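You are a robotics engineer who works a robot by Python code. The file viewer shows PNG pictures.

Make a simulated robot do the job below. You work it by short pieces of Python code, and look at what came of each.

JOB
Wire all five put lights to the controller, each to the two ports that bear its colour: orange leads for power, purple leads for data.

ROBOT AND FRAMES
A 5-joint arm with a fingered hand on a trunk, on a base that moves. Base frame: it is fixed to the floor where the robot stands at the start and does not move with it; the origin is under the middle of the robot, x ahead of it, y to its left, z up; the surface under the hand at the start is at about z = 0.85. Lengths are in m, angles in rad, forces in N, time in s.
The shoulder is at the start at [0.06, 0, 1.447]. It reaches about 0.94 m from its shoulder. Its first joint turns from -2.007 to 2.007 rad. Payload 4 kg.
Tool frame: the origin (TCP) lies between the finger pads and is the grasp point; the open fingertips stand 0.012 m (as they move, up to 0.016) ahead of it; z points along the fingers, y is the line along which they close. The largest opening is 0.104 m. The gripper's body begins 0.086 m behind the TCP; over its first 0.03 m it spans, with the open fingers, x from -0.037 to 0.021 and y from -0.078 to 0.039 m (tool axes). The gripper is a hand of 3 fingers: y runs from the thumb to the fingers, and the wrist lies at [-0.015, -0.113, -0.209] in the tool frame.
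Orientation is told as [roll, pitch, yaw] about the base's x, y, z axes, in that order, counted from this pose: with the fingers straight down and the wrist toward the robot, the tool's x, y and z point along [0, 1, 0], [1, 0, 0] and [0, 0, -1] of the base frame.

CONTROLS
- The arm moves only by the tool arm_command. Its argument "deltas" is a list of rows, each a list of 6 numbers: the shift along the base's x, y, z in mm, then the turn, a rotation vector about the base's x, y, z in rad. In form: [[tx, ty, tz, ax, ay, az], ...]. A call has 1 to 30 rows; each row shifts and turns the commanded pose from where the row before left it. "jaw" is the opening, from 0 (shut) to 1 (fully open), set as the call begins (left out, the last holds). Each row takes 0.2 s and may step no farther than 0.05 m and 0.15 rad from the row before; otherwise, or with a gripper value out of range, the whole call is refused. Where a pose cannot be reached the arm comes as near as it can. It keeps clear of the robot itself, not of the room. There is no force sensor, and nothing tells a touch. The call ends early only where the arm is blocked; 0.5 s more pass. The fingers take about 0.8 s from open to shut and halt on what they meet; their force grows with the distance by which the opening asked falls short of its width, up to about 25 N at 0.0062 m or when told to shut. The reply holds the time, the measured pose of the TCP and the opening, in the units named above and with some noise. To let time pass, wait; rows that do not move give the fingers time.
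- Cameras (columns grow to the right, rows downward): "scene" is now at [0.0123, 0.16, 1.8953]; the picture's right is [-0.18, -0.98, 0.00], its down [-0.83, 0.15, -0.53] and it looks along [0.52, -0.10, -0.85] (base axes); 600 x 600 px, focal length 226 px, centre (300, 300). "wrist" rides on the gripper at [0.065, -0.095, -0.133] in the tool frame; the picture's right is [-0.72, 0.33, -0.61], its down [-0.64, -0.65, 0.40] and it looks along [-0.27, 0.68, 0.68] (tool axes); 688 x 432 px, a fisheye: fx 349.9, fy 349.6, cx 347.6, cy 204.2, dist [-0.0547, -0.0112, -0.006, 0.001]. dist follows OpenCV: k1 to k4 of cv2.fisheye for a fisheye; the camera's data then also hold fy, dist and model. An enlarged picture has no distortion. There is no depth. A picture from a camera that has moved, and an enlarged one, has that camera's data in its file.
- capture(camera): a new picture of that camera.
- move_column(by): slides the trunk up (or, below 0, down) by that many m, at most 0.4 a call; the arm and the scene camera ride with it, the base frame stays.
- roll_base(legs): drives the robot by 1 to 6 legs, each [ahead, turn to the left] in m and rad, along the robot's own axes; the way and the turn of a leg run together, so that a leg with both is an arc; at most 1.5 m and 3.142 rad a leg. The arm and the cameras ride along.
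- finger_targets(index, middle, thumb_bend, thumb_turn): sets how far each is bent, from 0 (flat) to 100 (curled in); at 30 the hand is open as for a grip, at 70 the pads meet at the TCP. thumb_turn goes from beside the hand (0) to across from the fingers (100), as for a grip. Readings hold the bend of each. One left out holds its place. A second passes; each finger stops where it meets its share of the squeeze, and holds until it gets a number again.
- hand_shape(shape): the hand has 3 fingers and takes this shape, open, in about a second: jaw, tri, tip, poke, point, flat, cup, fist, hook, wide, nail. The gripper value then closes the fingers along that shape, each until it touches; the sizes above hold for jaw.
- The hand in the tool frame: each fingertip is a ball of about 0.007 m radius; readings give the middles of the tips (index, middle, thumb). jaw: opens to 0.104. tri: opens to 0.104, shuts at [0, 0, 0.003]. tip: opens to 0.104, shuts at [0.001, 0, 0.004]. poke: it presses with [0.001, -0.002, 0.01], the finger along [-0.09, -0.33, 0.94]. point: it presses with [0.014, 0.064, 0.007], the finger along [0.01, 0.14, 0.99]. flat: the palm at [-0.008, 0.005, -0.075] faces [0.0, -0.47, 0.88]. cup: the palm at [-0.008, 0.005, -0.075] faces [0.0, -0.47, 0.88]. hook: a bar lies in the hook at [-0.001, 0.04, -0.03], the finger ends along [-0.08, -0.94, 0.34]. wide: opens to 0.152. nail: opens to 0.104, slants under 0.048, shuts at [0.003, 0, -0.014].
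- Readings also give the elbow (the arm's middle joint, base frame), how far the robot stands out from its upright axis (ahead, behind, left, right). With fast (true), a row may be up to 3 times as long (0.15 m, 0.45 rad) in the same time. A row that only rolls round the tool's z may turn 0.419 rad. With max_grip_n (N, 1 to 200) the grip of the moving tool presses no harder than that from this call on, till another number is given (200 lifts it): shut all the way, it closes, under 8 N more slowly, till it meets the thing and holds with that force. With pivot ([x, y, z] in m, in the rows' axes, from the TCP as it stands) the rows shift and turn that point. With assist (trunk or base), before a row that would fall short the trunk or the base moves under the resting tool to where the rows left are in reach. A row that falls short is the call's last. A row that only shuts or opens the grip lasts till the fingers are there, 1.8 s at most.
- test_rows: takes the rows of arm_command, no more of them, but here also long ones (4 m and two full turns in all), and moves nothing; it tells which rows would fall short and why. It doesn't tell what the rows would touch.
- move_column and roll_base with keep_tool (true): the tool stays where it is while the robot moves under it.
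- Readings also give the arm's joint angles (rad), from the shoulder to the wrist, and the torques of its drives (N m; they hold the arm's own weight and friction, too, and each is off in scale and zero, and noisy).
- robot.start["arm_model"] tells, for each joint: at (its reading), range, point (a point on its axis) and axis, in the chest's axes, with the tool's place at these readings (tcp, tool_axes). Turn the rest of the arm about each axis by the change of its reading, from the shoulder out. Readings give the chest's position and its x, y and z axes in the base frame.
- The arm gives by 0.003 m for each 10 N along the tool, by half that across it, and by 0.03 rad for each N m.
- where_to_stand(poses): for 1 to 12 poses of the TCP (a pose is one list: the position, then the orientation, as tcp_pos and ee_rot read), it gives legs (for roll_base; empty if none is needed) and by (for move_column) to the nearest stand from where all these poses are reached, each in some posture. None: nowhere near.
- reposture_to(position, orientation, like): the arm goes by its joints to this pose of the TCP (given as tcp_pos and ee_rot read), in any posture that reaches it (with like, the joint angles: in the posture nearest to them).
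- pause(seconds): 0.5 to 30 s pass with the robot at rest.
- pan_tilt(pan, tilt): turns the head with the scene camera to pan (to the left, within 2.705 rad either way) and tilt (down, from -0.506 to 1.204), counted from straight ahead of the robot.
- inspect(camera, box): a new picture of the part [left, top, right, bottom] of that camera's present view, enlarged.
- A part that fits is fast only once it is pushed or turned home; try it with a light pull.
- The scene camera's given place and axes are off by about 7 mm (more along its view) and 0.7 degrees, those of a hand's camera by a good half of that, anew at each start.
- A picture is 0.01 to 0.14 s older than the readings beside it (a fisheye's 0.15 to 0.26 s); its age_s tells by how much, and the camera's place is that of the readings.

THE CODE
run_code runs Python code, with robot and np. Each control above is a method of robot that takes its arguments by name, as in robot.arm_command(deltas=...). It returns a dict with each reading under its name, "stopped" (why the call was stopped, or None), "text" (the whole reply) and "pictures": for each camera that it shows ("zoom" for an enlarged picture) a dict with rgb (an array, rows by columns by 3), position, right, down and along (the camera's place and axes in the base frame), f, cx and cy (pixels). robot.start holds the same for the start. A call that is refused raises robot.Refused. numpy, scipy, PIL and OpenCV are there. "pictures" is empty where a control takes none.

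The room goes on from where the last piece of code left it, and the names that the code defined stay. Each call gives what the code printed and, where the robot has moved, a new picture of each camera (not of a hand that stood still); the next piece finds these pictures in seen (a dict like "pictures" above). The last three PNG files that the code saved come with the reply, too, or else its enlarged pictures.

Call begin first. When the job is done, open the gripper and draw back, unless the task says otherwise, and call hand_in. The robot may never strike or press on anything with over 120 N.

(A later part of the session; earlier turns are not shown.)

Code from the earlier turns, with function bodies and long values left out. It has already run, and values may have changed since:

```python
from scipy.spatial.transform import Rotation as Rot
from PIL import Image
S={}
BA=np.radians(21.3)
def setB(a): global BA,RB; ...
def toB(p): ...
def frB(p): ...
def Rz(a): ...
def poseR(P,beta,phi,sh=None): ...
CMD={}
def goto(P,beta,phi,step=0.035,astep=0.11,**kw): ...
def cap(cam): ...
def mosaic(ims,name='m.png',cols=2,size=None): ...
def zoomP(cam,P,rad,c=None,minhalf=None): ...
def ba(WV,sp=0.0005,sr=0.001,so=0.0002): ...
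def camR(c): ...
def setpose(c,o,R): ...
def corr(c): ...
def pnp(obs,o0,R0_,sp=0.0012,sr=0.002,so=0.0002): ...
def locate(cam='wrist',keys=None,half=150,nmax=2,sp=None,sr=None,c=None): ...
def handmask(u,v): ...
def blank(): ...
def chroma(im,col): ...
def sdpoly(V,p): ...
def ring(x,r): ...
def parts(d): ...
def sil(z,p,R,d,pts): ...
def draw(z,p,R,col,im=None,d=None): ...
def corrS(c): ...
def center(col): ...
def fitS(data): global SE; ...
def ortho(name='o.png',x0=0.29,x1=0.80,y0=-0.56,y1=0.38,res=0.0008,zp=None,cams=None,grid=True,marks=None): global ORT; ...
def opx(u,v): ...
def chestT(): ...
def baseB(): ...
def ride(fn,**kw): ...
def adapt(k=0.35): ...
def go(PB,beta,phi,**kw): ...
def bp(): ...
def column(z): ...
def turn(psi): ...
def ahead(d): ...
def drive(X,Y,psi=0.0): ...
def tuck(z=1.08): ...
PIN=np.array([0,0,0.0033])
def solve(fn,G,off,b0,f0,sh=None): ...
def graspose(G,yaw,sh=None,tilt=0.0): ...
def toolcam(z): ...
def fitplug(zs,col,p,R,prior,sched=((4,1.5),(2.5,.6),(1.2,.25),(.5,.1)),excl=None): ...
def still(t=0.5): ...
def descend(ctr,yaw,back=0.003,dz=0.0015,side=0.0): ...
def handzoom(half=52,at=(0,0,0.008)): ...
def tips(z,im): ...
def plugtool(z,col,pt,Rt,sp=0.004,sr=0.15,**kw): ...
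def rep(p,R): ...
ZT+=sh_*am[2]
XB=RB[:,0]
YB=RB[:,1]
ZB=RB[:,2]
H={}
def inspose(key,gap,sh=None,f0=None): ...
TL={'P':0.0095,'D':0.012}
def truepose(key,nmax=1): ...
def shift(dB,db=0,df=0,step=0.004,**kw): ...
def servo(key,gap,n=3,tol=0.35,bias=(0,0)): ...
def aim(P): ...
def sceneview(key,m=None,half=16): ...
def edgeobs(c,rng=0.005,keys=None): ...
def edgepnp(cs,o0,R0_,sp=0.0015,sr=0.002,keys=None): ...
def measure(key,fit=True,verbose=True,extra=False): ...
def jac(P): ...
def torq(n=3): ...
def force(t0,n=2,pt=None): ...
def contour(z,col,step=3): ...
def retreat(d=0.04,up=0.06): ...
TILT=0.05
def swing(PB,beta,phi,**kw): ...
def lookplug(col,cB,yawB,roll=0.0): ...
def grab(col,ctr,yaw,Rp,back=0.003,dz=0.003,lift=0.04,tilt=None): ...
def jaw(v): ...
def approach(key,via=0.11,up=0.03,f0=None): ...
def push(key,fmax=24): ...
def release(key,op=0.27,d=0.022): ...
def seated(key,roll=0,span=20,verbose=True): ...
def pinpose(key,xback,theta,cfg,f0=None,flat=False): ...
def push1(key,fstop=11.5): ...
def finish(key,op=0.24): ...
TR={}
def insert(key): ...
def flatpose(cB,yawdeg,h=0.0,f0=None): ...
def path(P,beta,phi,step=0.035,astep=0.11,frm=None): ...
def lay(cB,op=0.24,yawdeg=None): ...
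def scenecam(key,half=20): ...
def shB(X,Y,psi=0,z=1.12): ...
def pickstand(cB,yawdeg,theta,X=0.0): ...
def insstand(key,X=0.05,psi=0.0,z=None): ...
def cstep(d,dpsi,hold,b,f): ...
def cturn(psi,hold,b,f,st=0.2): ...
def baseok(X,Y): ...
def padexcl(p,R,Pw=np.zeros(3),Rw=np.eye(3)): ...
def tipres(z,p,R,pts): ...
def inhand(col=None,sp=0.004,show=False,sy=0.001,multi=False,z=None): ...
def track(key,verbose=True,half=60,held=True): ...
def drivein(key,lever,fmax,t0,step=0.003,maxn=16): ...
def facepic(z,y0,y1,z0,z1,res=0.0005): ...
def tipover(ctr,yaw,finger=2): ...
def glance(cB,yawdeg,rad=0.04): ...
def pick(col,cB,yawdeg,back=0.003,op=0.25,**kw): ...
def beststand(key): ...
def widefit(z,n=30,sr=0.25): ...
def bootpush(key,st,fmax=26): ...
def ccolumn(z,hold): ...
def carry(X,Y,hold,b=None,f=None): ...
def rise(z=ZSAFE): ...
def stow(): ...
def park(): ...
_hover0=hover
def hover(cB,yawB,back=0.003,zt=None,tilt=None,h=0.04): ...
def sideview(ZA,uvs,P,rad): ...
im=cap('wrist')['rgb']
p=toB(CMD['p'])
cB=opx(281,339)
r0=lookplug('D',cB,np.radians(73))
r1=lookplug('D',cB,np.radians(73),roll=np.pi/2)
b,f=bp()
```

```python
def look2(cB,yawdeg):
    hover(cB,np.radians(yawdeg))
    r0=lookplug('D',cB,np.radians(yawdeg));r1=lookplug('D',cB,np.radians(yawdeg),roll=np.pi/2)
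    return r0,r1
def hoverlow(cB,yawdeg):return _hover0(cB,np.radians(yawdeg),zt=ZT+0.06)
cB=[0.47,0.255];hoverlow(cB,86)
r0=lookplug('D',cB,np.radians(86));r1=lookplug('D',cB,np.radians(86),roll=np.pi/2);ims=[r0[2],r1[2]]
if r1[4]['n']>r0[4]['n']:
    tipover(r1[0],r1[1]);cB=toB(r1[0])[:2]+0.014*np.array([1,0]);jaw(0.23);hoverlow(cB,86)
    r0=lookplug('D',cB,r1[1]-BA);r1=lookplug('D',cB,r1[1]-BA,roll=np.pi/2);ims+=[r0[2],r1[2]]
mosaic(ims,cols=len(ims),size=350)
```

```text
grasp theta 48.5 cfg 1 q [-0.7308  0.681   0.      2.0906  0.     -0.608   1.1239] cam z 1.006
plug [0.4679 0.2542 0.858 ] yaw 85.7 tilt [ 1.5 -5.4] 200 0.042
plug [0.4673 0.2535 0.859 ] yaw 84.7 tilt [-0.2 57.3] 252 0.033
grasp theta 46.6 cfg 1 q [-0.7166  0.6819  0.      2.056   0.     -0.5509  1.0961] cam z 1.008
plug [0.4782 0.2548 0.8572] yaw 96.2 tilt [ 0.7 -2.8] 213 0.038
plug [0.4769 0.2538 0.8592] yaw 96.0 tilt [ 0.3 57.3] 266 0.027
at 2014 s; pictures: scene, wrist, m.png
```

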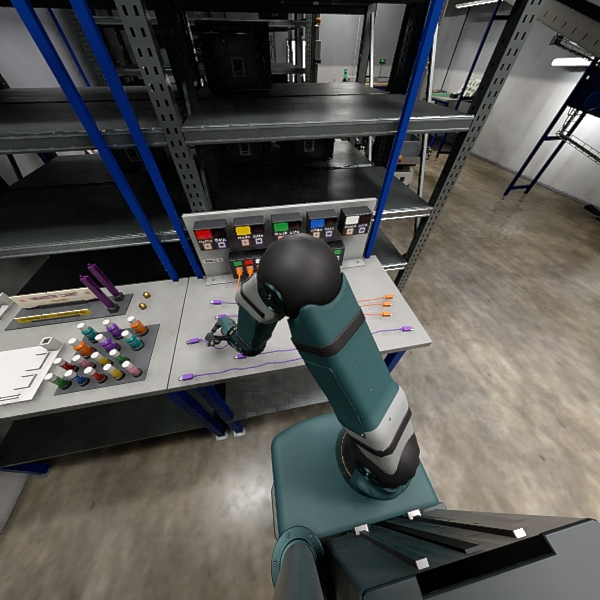

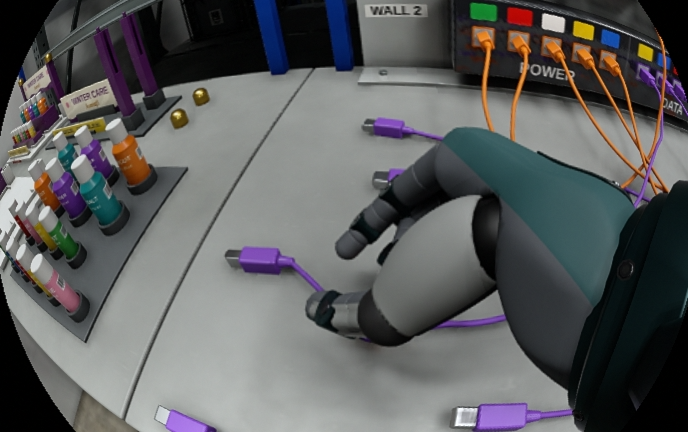

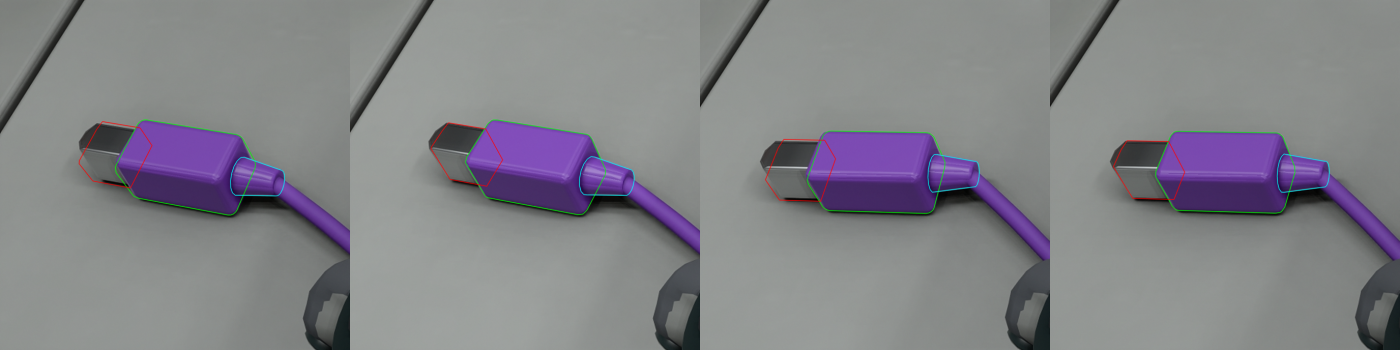

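```python
def tipover2(ctr,yaw,finger=2,pts=None):
    jaw(0.45);still();ft=np.array(S['fingertips'][finger]);sg=1 if finger==2 else -1;r=0.0088 if finger==2 else 0.0073
    g=graspose(ctr,yaw,tilt=-0.03*sg);b,f=g['b'],g['f'];R=g['R'];y=R[:,1]*[1,1,0];y=sg*y/np.linalg.norm(y)
    base=np.r_[ctr[:2],ctr[2]-0.0075]-0.002*np.array([np.cos(yaw),np.sin(yaw),0]);ims=[]
    def at(s,h,step=0.003):
        P=base+y*s+[0,0,h]
        for _ in range(2):Pt=P-poseR(P-R@ft,b,f)[0]@ft
        return goto(Pt,b,f,step=step)
    at(-0.011-r,0.05,0.02);at(-0.011-r,0.013,0.008)
    for s,h in pts or [(-0.007,0.013),(-0.0035,0.0155),(-0.0005,0.0175),(0.003,0.019),(0.0065,0.020),(0.011,0.0215),(0.014,0.022)]:
        at(s-r,h,0.002);ims.append(zoomP('wrist',ctr,0.03,corr(cap('wrist')))['rgb'])
    at(0.008-r,0.05,0.008);ims.append(zoomP('wrist',ctr,0.03,corr(cap('wrist')))['rgb']);return ims
ims=tipover2(r1[0],r1[1],0);mosaic(ims,cols=4,size=350)
```

```text
at 2026 s; pictures: scene, wrist, m.png
```

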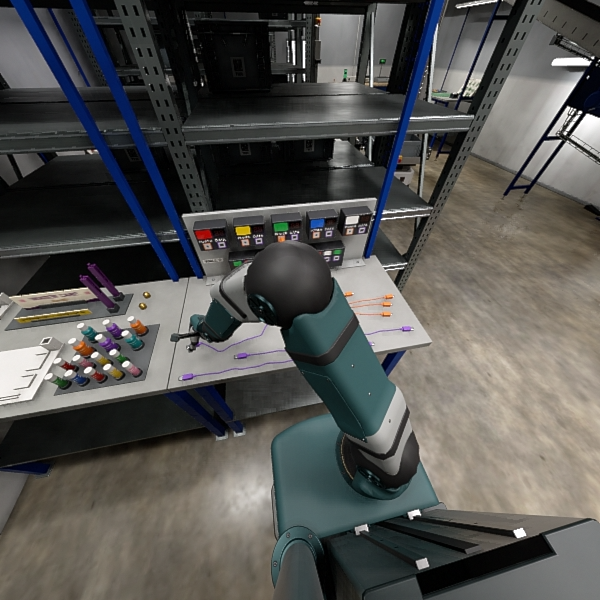

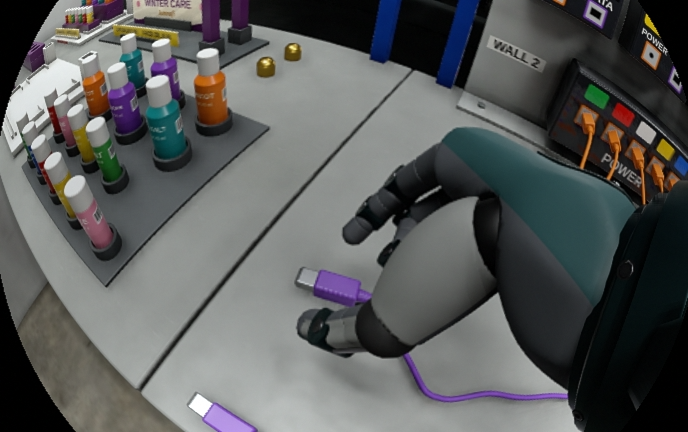

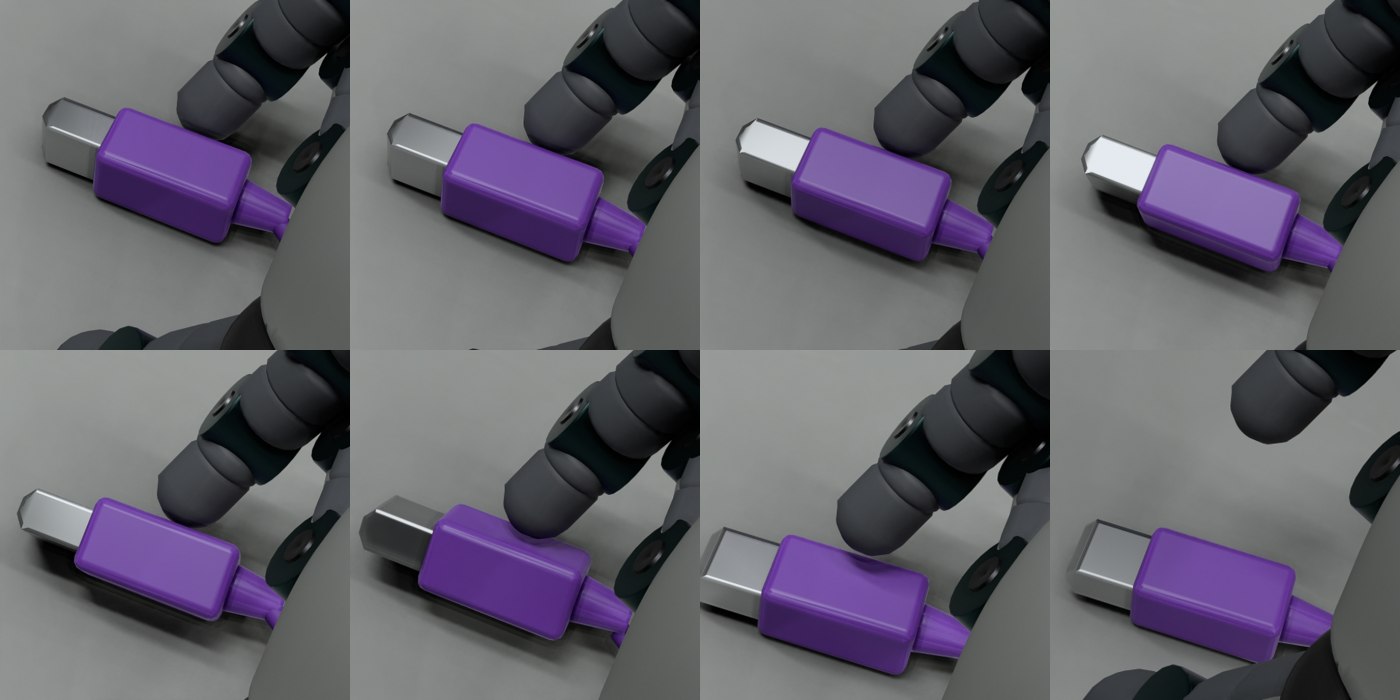

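```python
jaw(0.23);park();ortho()
c=corrS(cap('scene'))
z1=zoomP('scene',frB([0.58,0.02,0.86]),0.085,c,minhalf=22);z2=zoomP('scene',frB([0.57,-0.14,0.86]),0.085,c,minhalf=22)
mosaic([z1['rgb'],z2['rgb']],cols=2,size=700)
```

```text
at 2041 s; pictures: scene, wrist, o.png, m.png
```

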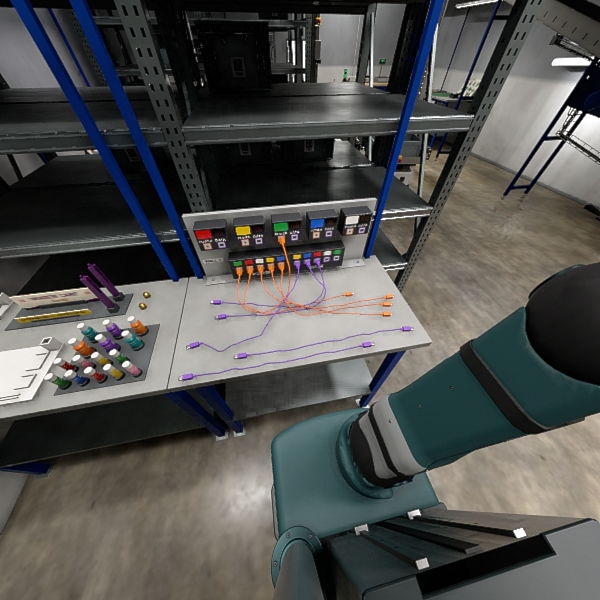

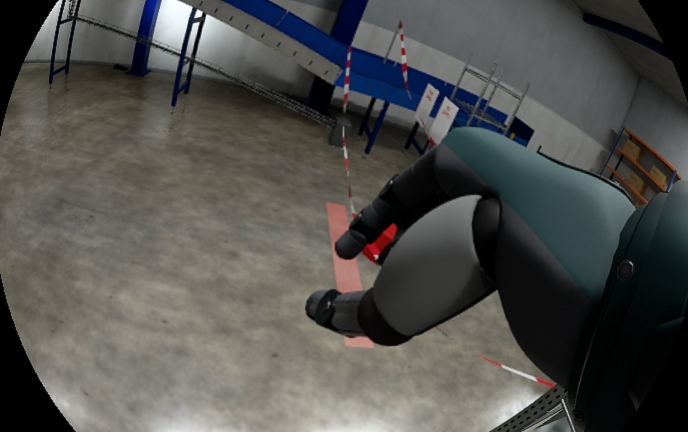

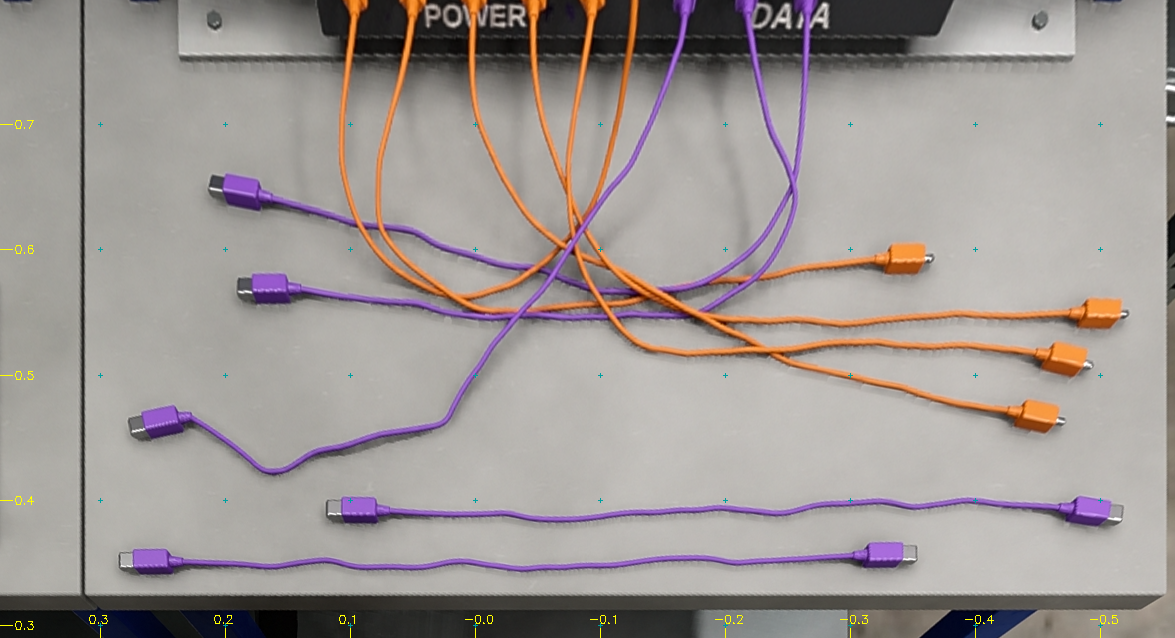

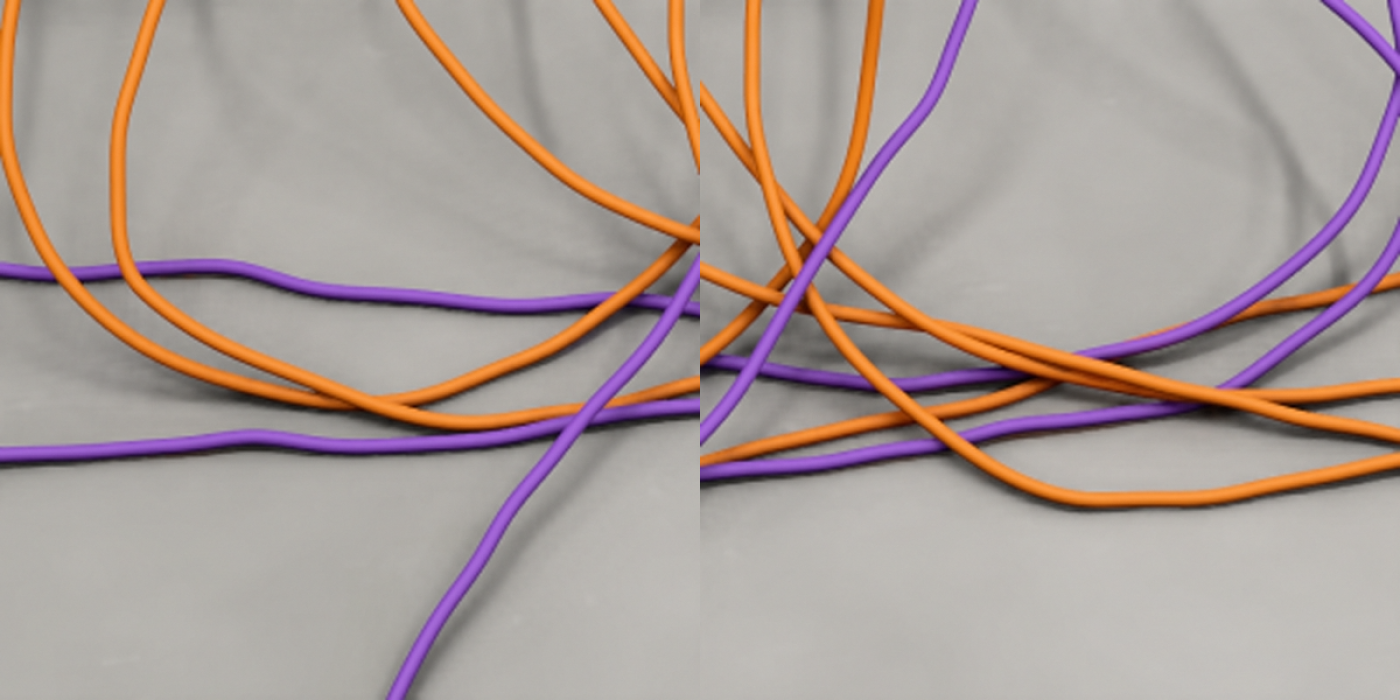

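```python
stow();drive(0.05,-0.2,0.0)
print(pickstand([0.644,0.187],76,49,0.05)[0])
pick('D',[0.645,0.187],76,back=0.003,op=0.23)
mosaic([H['look'],H['im']],cols=2,size=500)
```

```text
base [ 0.0511 -0.2004 -0.001 ] [0.1198, -0.1695, 0.362] [0.1199, -0.1685, 1.0702]
stand 0.05 -0.2 theta 48.8 cfg 1 q [-0.563   0.7616  0.      1.8959  0.     -0.4973  1.1278] camz 1.005
-0.1999999999999993
grasp theta 48.8 cfg 1 q [-0.5641  0.7628  0.      1.894   0.     -0.4969  1.1281] cam z 1.005
plug [0.6455 0.186  0.8573] yaw 79.2 tilt [ 0.7 -0.8] 250 0.046
down to -0.0005 F [-0.4 -0.4  0.1]
expected [11.0994 -0.2841 16.3815]
[10.3258 -0.9968 17.1787] n 174 0.025 width 0.0116
held: theta 42.5 skew -1.9 roll -1.3 pinch in plug frame [-16.7258  -0.1919   3.9098]
at 2070 s; pictures: scene, wrist, m.png
```

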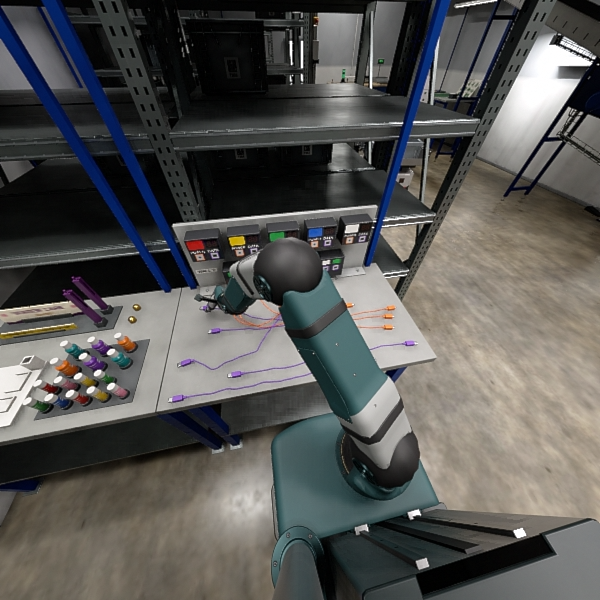

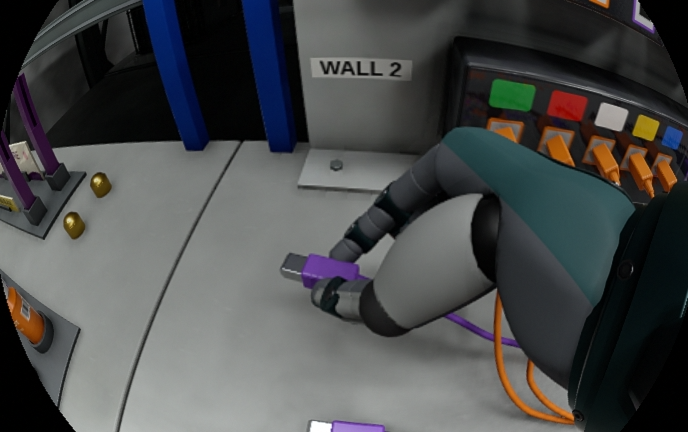

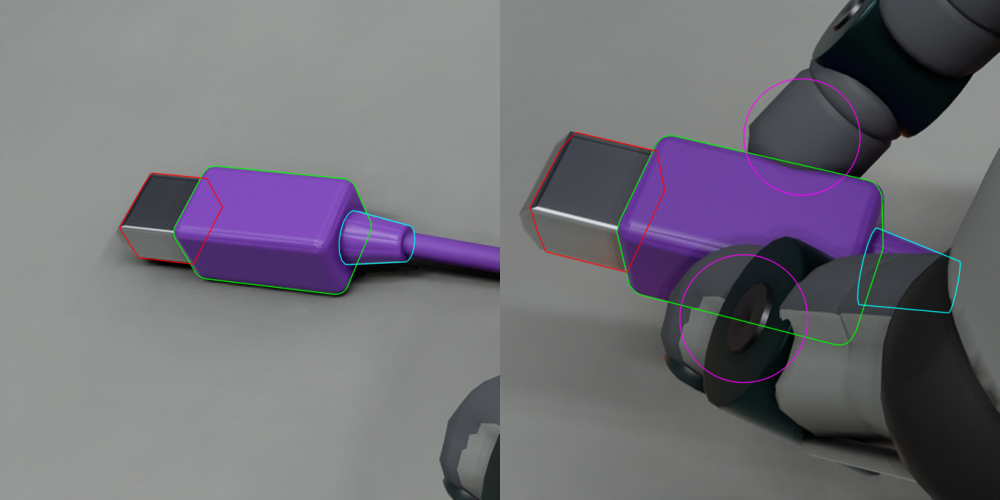

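```python
lay([0.645,0.186],op=0.23,yawdeg=75)
hoverlow([0.645,0.186],75)
ctr,yaw,im,Rp,i=lookplug('D',[0.645,0.186],np.radians(75));H['look']=im;H['nref']=0
g=graspose(ctr,yaw,tilt=TILT);print(g['theta'])
if 46<g['theta']<54:
    grab('D',ctr,yaw,Rp,0.003);print(insstand('LDred',0.055,z=1.18))
```

```text
lay rpy [ 8.6 -0.7 76.1] 0.7479237536777162 1.153208926895055
laid at -0.001
grasp theta 51.2 cfg 1 q [-0.5635  0.7717  0.      1.9117  0.     -0.5547  1.1631] cam z 1.003
plug [0.6442 0.1874 0.8574] yaw 76.1 tilt [ 0.8 -0.3] 252 0.051
49.23936257572802
down to -0.0005 F [ 0.3 -0.1 -0.2]
expected [ 9.472  -0.2867 17.6034]
[ 7.8551 -0.3361 17.4928] n 157 0.053 width 0.008
held: theta 49.3 skew -0.7 roll -1.7 pinch in plug frame [-15.924   -0.4381   3.3288]
insert stand 0.055 0.673 q [0.7719 1.0009 0.     1.0999 0.     0.0437 1.1267] cam [0.6763 0.2146 1.198 ]
(0.6732315875497752, array([0.7719, 1.0009, 0.    , 1.0999, 0.    , 0.0437, 1.1267]))
at 2098 s; pictures: scene, wrist, 3091_zoom.png, 3110_zoom.png
```

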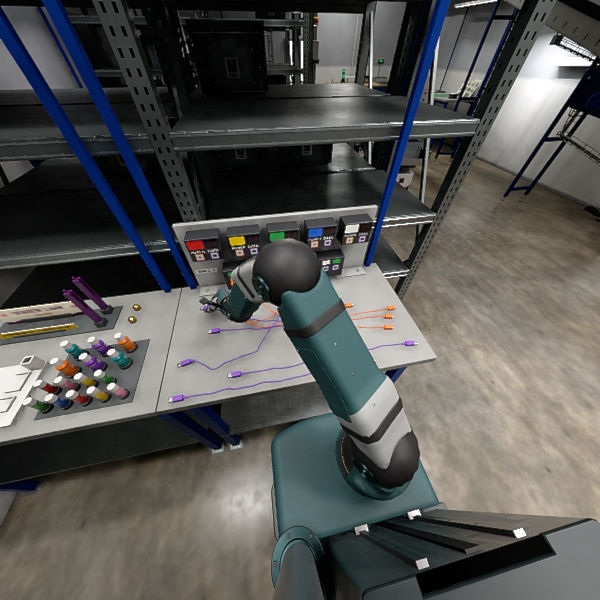

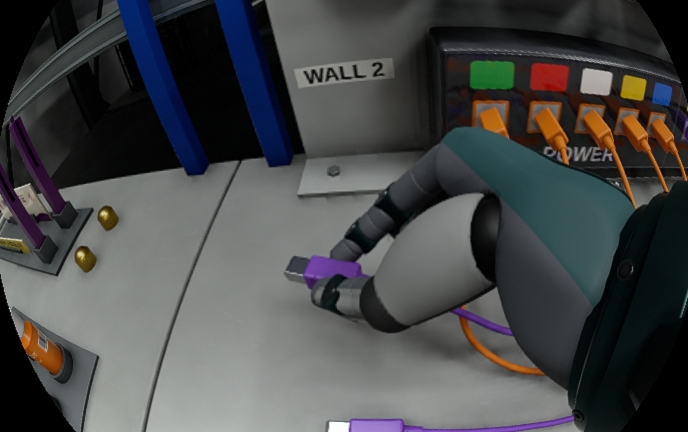

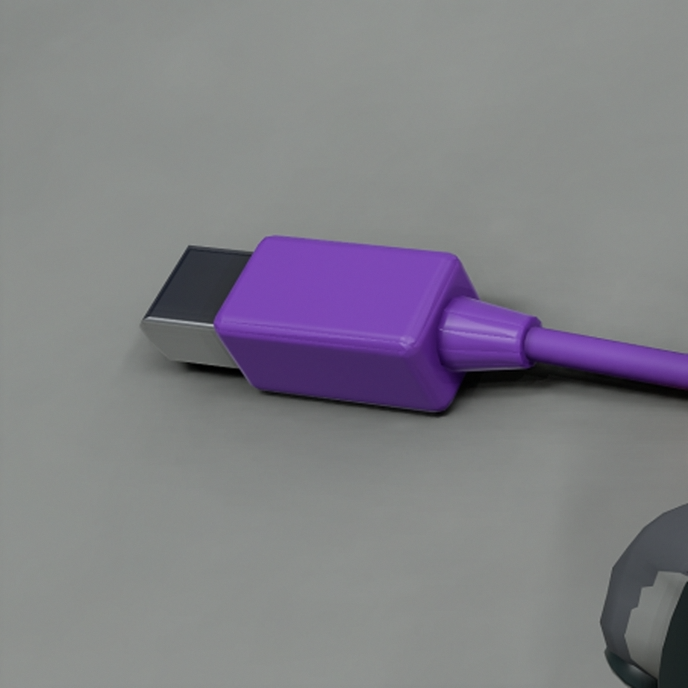

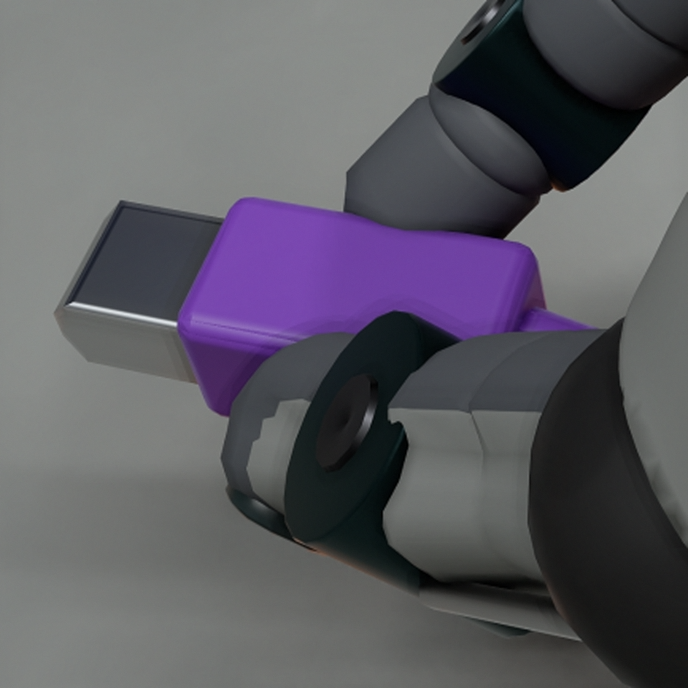

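```python
def carry(X,Y,hold,b=None,f=None,sl=0.13,st=0.22):
    b0,f0=bp();b=b0 if b is None else b;f=f0 if f is None else f
    assert baseok(X,Y)
    B=baseB();sx=min(sl,0.1)
    if abs(B[2])<0.5:go(hold,b,f,step=0.02)
    if abs(Y-B[1])>0.012:
        if B[0]>-0.01 and abs(B[2])<0.5:
            n=int(np.ceil((B[0]+0.03)/sx));d=(-0.03-B[0])/np.cos(B[2])/n
            for _ in range(n):cstep(d,0,hold,b,f)
        def valid(h,y):return bool(-1.84<np.arctan2(hold[1]-y-0.06*np.sin(h),hold[0]-baseB()[0])-h<1.64)
        h=None
        for _ in range(50):
            B=baseB();rem=Y-B[1]
            if abs(rem)<0.008:break
            s=rem/np.ceil(abs(rem)/sl)
            if h is None or not valid(h,B[1]+s/2):
                c=[x for x in(np.pi/2,-np.pi/2) if valid(x,B[1]+s/2)];c.sort(key=lambda x:-int(valid(x,Y)));h=c[0];cturn(h,hold,b,f,st);continue
            assert B[0]<0.012
            cstep(s/np.sin(B[2]),0,hold,b,f)
        cturn(0.0,hold,b,f,st)
    B=baseB()
    if abs(X-B[0])>0.004:
        n=int(np.ceil(abs(X-B[0])/sx))
        for _ in range(n):cstep((X-B[0])/n,0,hold,b,f)
    go(hold,b,f);print('base',baseB())
hold=[0.605,0.155,0.955]
go([0.625,0.175,0.93],0.6,1.12,step=0.012);go(hold,0.6,1.1,step=0.012);still();inhand(show=True)
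a=robot.inspect(camera='scene',box=[190,220,340,370])['pictures']['zoom']['rgb'];Image.fromarray(a).save('c.png')
```

```text
[ 8.026  -0.3811 17.3922] n 155 0.041 width 0.008
held: theta 48.7 skew -0.9 roll -1.8 pinch in plug frame [-15.9281  -0.4362   3.2958]
at 2101 s; pictures: scene, wrist, c.png
```

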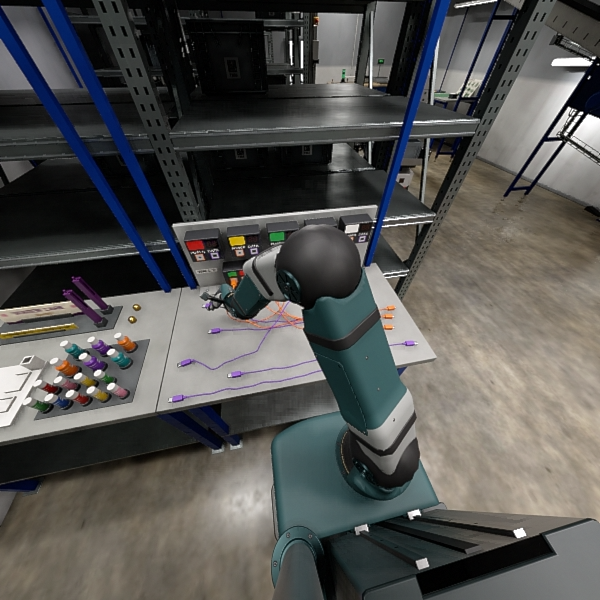

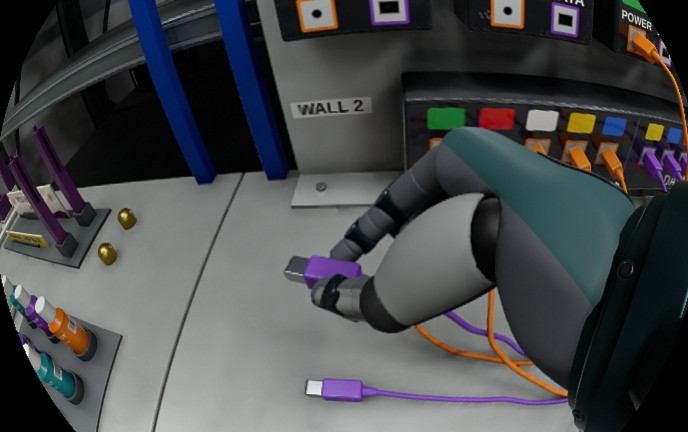

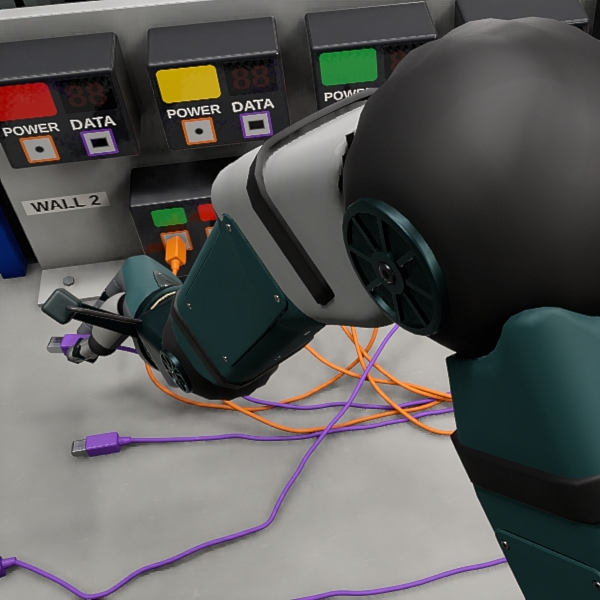

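```python
hold=[0.605,0.15,0.965]
ccolumn(1.18,hold)
carry(0.054,0.69,hold,0.6,1.1,sl=0.08,st=0.12)
inhand(show=True);I=inspose('LDred',0);print(I['roll'],I['q'])
aim(frB([0.6,0.05,0.93]));still()
```

```text
base [0.0553 0.6895 0.0008]
[10.417   0.3901 17.8553] n 173 0.042 width 0.0081
held: theta 45.5 skew -2.5 roll 1.0 pinch in plug frame [-18.0425   0.4227   3.1038]
3.64136525720869 [0.7944 1.0205 0.     1.0321 0.     0.1351 1.0897]
at 2263 s; pictures: scene, wrist, 3269_zoom.png
```

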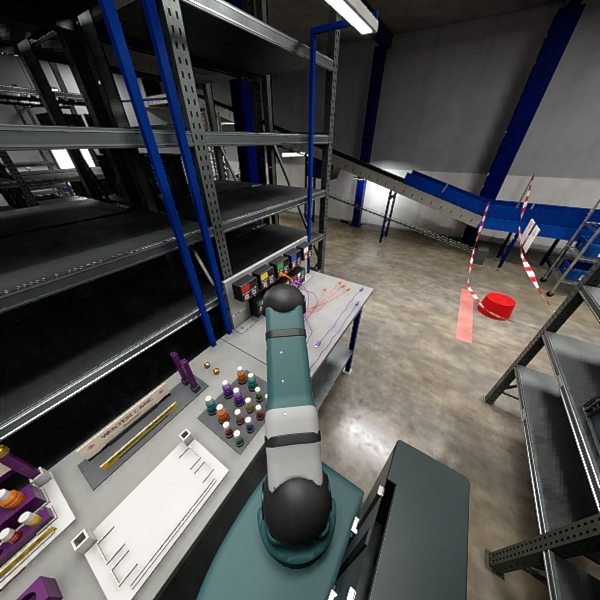

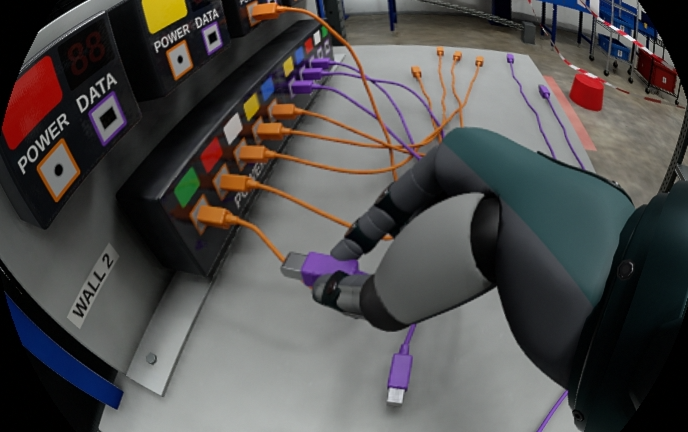

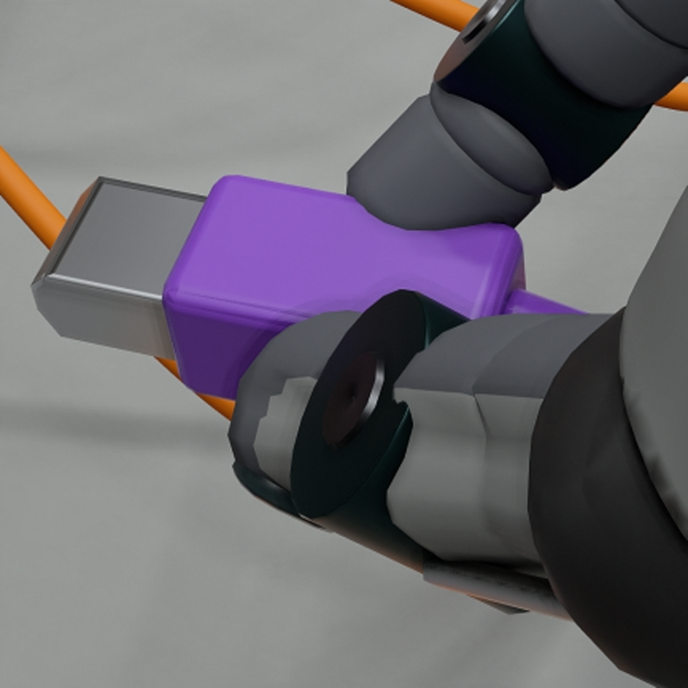

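```python
go([0.625,0.13,1.0],*bp(),step=0.012)
approach('LDred',via=0.075,up=0.0)
m=servo('LDred',0.004,tol=0.7,n=2);rep(H['pt'],H['Rt'])
Image.fromarray(H['im']).save('v.png')
```

```text
roll 3.7 e 0.0639 q [0.794  1.0218 0.     1.0297 0.     0.1363 1.0901] cam [0.6742 0.2141 1.201 ]
tip [-13.85  -2.23  -0.24] front [-25.84  -2.62  -0.7 ] rpy [ 5.8 -2.2  1.9] edges 46 0.39 fit 175 off [-1.6 -2.4 -1.1]
tip [-3.16 -0.08  1.82] front [-15.14  -0.11   1.11] rpy [ 7.2 -3.4  0.1] edges 45 0.5 fit 165 off [-1.3 -1.7 -0.7]
tip [-4.19  0.03  0.56] front [-16.16   0.    -0.26] rpy [ 7.  -3.9  0.1] edges 45 0.46 fit 168 off [-1.6 -1.7 -0.1]
held: theta 41.0 skew -2.3 roll 1.9 pinch in plug frame [-17.0824   0.0899   3.4456]
at 2272 s; pictures: scene, wrist, v.png
```

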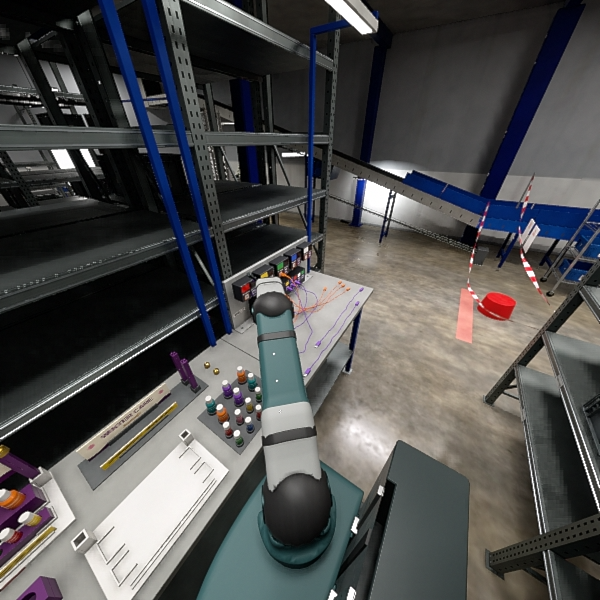

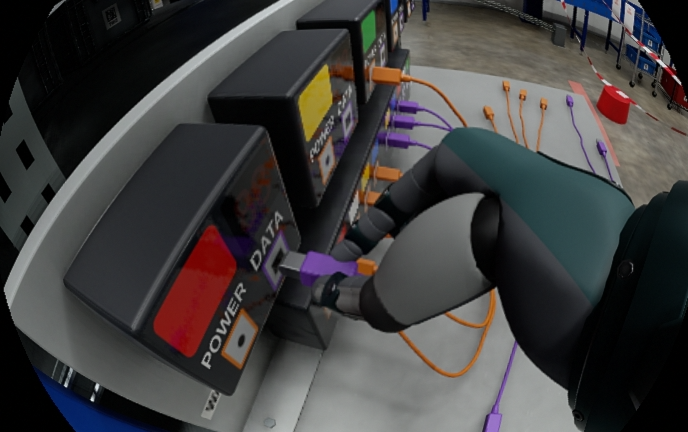

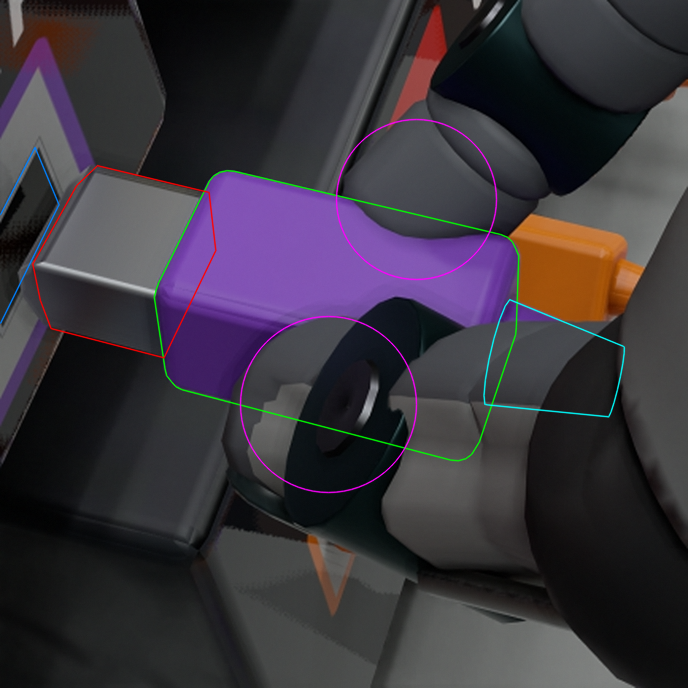

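```python
def servo2(key,gap,roll=1.5,n=2,tol=0.6,bias=(0,0)):
    """zero yaw and roll; the pitch (free pivot) is left to the port"""
    for k in range(n):
        m=measure(key);e=m['tip']-np.array([-gap*1000,*bias])
        if np.abs(e[1:]).max()<tol and abs(e[0])<1 and abs(m['ang'][0]-roll)<1.5 and abs(m['ang'][2])<2:return m
        dR=m['R']@CMD['R'].T;Rt=H['Rt'];tp=H['pt']+Rt[:,0]*TL[H['col']]
        G=CMD['p']+CMD['R']@tp-frB(e/1000);b,f=bp()
        fn=lambda R:np.r_[(dR@R@Rt[:,0])@YB,(dR@R@Rt[:,1])@ZB-np.sin(np.radians(roll))]
        if k>0:
            Rp=CMD['R']@Rt;fn=lambda R:np.r_[2*(R@Rt[:,0]-Rp[:,0]),(R@Rt[:,1]-Rp[:,1])@ZB]
        P,R,b,f,_=solve(fn,G,tp,b,f)
        goto(P-0.003*XB,b,f,step=0.004);goto(P,b,f,step=0.005)
    return measure(key)
m=servo2('LDred',0.004,roll=2.0);rep(H['pt'],H['Rt']);print(bp())
Image.fromarray(H['im']).save('v.png')
```

```text
tip [-4.14  0.01  0.36] front [-16.11  -0.    -0.46] rpy [ 6.9 -3.9  0.1] edges 44 0.45 fit 167 off [-1.6 -1.7 -0.3]
tip [-4.63  1.57 -1.68] front [-16.45   0.72  -3.58] rpy [-0.7 -9.1  4. ] edges 53 0.52 fit 182 off [-1.6 -2.  -0.8]
tip [-3.9  -0.52  0.31] front [-15.71  -1.25  -1.67] rpy [ 0.1 -9.5  3.5] edges 54 0.59 fit 171 off [-1.8 -2.  -0.6]
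held: theta 41.6 skew -6.0 roll 0.3 pinch in plug frame [-17.671   -0.3226   3.8453]
(np.float64(0.5309816338729398), np.float64(1.1232202329036856))
at 2276 s; pictures: scene, wrist, v.png
```

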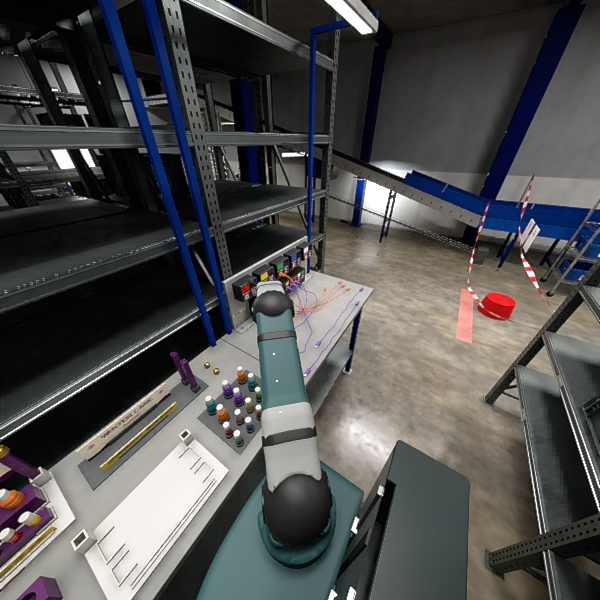

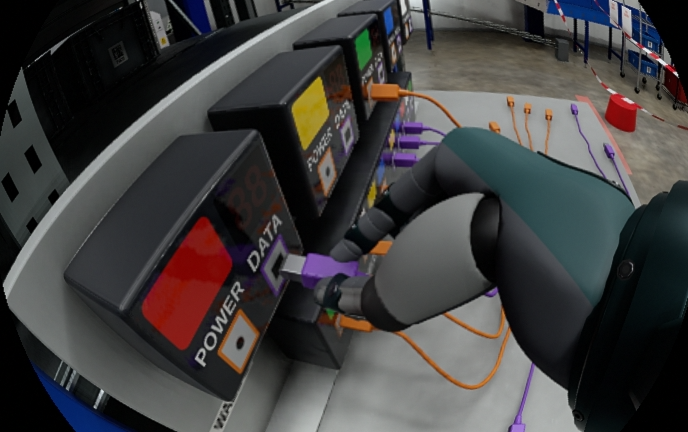

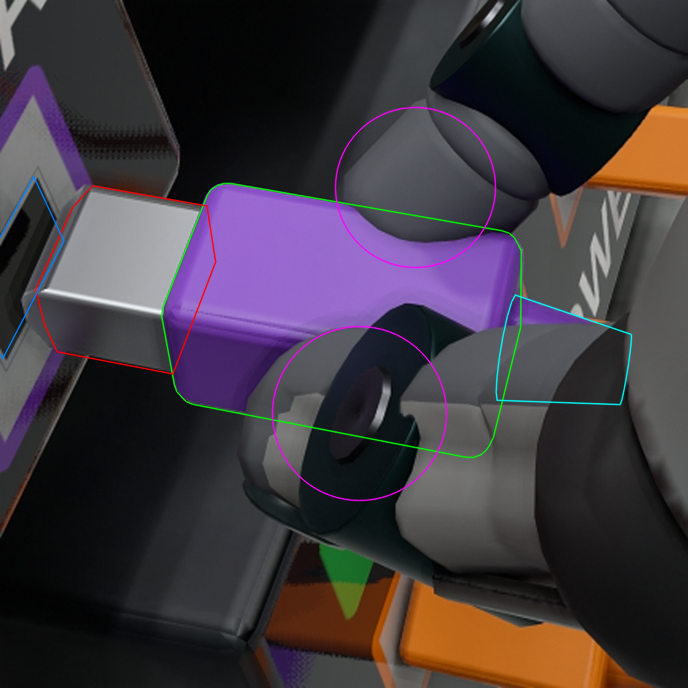

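```python
key='LDred';t0=torq(4);H['t0']=t0
shift([0.003,0.0006,-0.0002]);print(force(t0,2).round(1))
for k in range(4):
    shift([0.0013,0.0001,0.0002]);F=force(t0,2);print(F.round(1))
    if F[0]>2.5:break
m=measure(key)
if m['tip'][0]>1.0:
    for k in range(3):
        shift([0.001,0.0005,0.0013]);F=force(t0,2);print(F.round(1))
        if F[0]>6:break
    m=measure(key)
Image.fromarray(H['im']).save('v.png')
```

```text
[ 0.6 -0.7 -0.4]
[ 1.2 -0.8  0.4]
[ 2.5 -0.3  0.6]
tip [ 1.   -0.22 -0.31] front [-10.94  -0.59  -1.45] rpy [-0.1 -5.5  1.7] edges 59 0.53 fit 161 off [-2.3 -2.1  0. ]
[ 3.1 -0.4  0.6]
[3.4 0.2 1.1]
[2.8 1.3 1.8]
tip [ 2.87  0.03 -0.17] front [-9.13 -0.39 -0.17] rpy [0.6 0.  2. ] edges 65 0.72 fit 171 off [-3.1 -3.2 -0.6]
at 2288 s; pictures: scene, wrist, v.png
```

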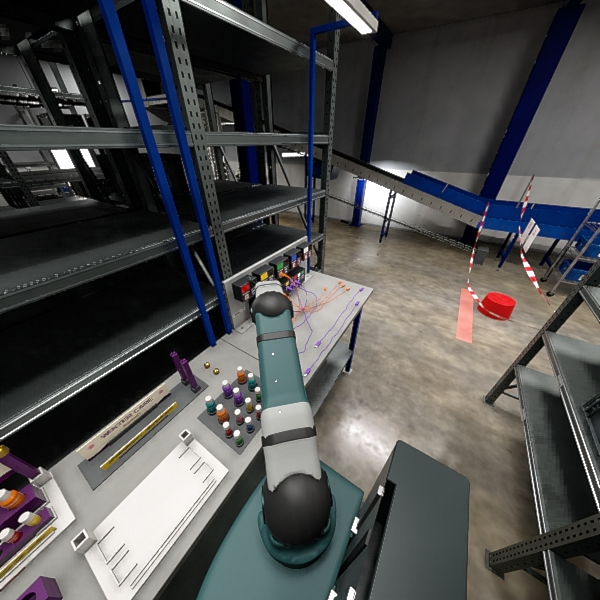

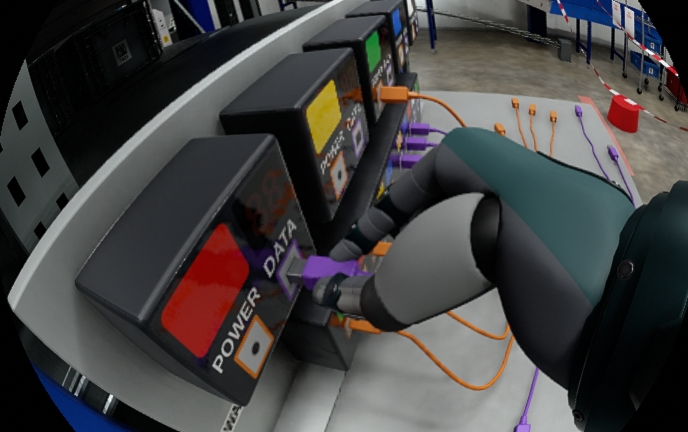

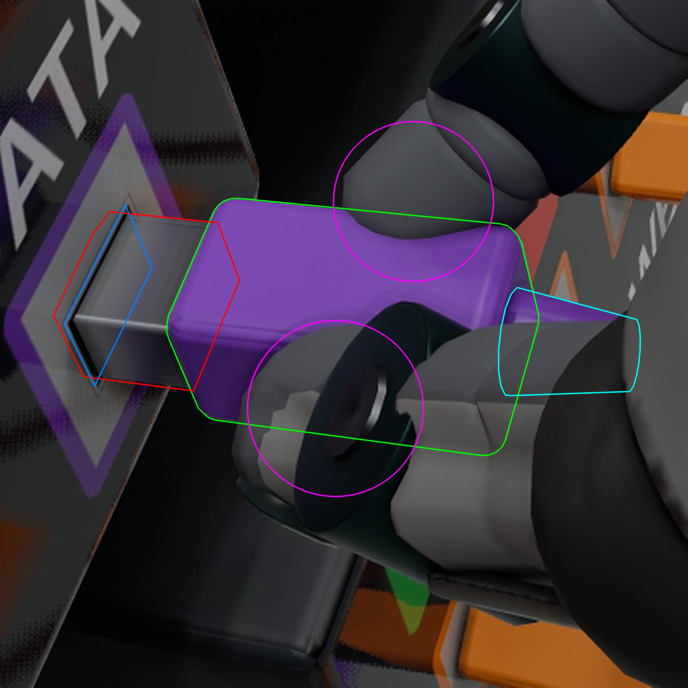

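```python
def finish(key,m,t0):
    TR.update(R=m['R']@H['Rt'],x=m['front'][0])
    lever=float((H['pt']-PIN)@H['Rt'][:,0])+0.004
    shift([0,*(np.clip(0.7*lever*np.tan(np.radians([m['ang'][2],-m['ang'][1]])),-0.0015,0.0015))])
    ok,F=drivein(key,lever,14.5,t0,step=0.0025);ims=[TR['im']]
    if ok:
        for k in range(12):
            shift([-(0.003 if F[0]>5 else 0.0015),0,0]);F=force(t0,2)
            if F[0]<-2.5:break
        print('pull',F.round(1),end='');x,_,_=track(key);shift([0.002,0,0])
    else:shift([-F[0]*0.0005,0,0])
    roll=np.degrees(Rot.from_matrix(RB.T@TR['R']).as_euler('xyz')[0]) if key[1]=='P' else 0
    jaw(0.23);still();b,f=bp();goto(CMD['p']-CMD['R']@np.array([0,0,0.026]),b,f,step=0.005)
    st=seated(key,roll,10);ims.append(st['im'])
    if st['n']>150 and st['front'][0]<-0.7:
        ims.append(bootpush(key,st));b,f=bp();goto(CMD['p']-CMD['R']@np.array([0,0,0.015]),b,f,step=0.008)
        st=seated(key,st['roll'] if key[1]=='P' else 0,10);ims.append(st['im'])
    mosaic(ims,cols=len(ims),size=400)
    return st['front'][0]>-0.7 and st['n']>150
def enter(key,m):
    """from a 4 mm gap: tip into the mouth, then bring the pinch onto the axis"""
    t0=torq(4);H['t0']=t0;e=m['tip']/1000;tot=-e[0]-0.001
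    shift([tot,-e[1],-e[2]])
    for k in range(4):
        shift([0.0013,0,0]);tot+=0.0013;F=force(t0,2);print(F.round(1),end=' ')
        if F[0]>2.4:break
    print();m=measure(key)
    for j in range(4):
        if m['tip'][0]>1.9 and np.abs(m['ang'][1:]).max()<3.5:return m
        if m['tip'][0]<0.6 and F[0]>2.4 or F[0]>6:break
        lever=float((H['pt']-PIN)@H['Rt'][:,0])+TL[H['col']]
        lat=lever*np.tan(np.radians([m['ang'][2],-m['ang'][1]]))*(1.1 if m['tip'][0]>0.6 else 0);n=int(max(1,np.ceil(np.abs(lat).max()/0.0014)))
        for k in range(n):
            shift([0.001,*(lat/n)]);tot+=0.001;F=force(t0,2);print(F.round(1),end=' ')
            if F[0]>6:break
        print();m=measure(key)
    if m['tip'][0]>1.9:return m
    print('NOT IN');shift([-tot,0,0]);Image.fromarray(H['im']).save('v.png');return None
def insertD(key,m):
    m=enter(key,m)
    return False if m is None else finish(key,m,H['t0'])
print(finish('LDred',m,t0))
```

```text
2.5 [0. 0.] F [4.1 0.9 1.2]   x -6.44 rpy [ 1.1 -0.3  1.3] n 143
2.5 [0.3 0. ] F [6.4 1.1 1.1]   x -5.67 rpy [ 1.4 -0.   1.4] n 141
2.5 [0.4 0. ] F [8.6 1.9 1.2]   x -4.75 rpy [1.2 0.  1.9] n 139
2.5 [ 0.5 -0. ] F [10.7  2.6  0.9]   x -4.03 rpy [0.6 1.1 1.6] n 137
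2.5 [ 0.4 -0.3] F [7.8 2.8 1. ]   x -0.58 rpy [ 0.4  0.7 -0.3] n 130
2.5 [-0. -0.] F [12.3  1.   1.1]   x 0.02 rpy [0.4 1.3 0.3] n 132
pull [-3.7  2.7  1.8]   x -0.17 rpy [ 0.8  0.9 -1.4] n 144
LDred SEAT front [-0.16  0.32  0.03] rpy [ 0.2  0.6 -0.2] n 233 0.034 edges 60
True
at 2309 s; pictures: scene, wrist, m.png
```

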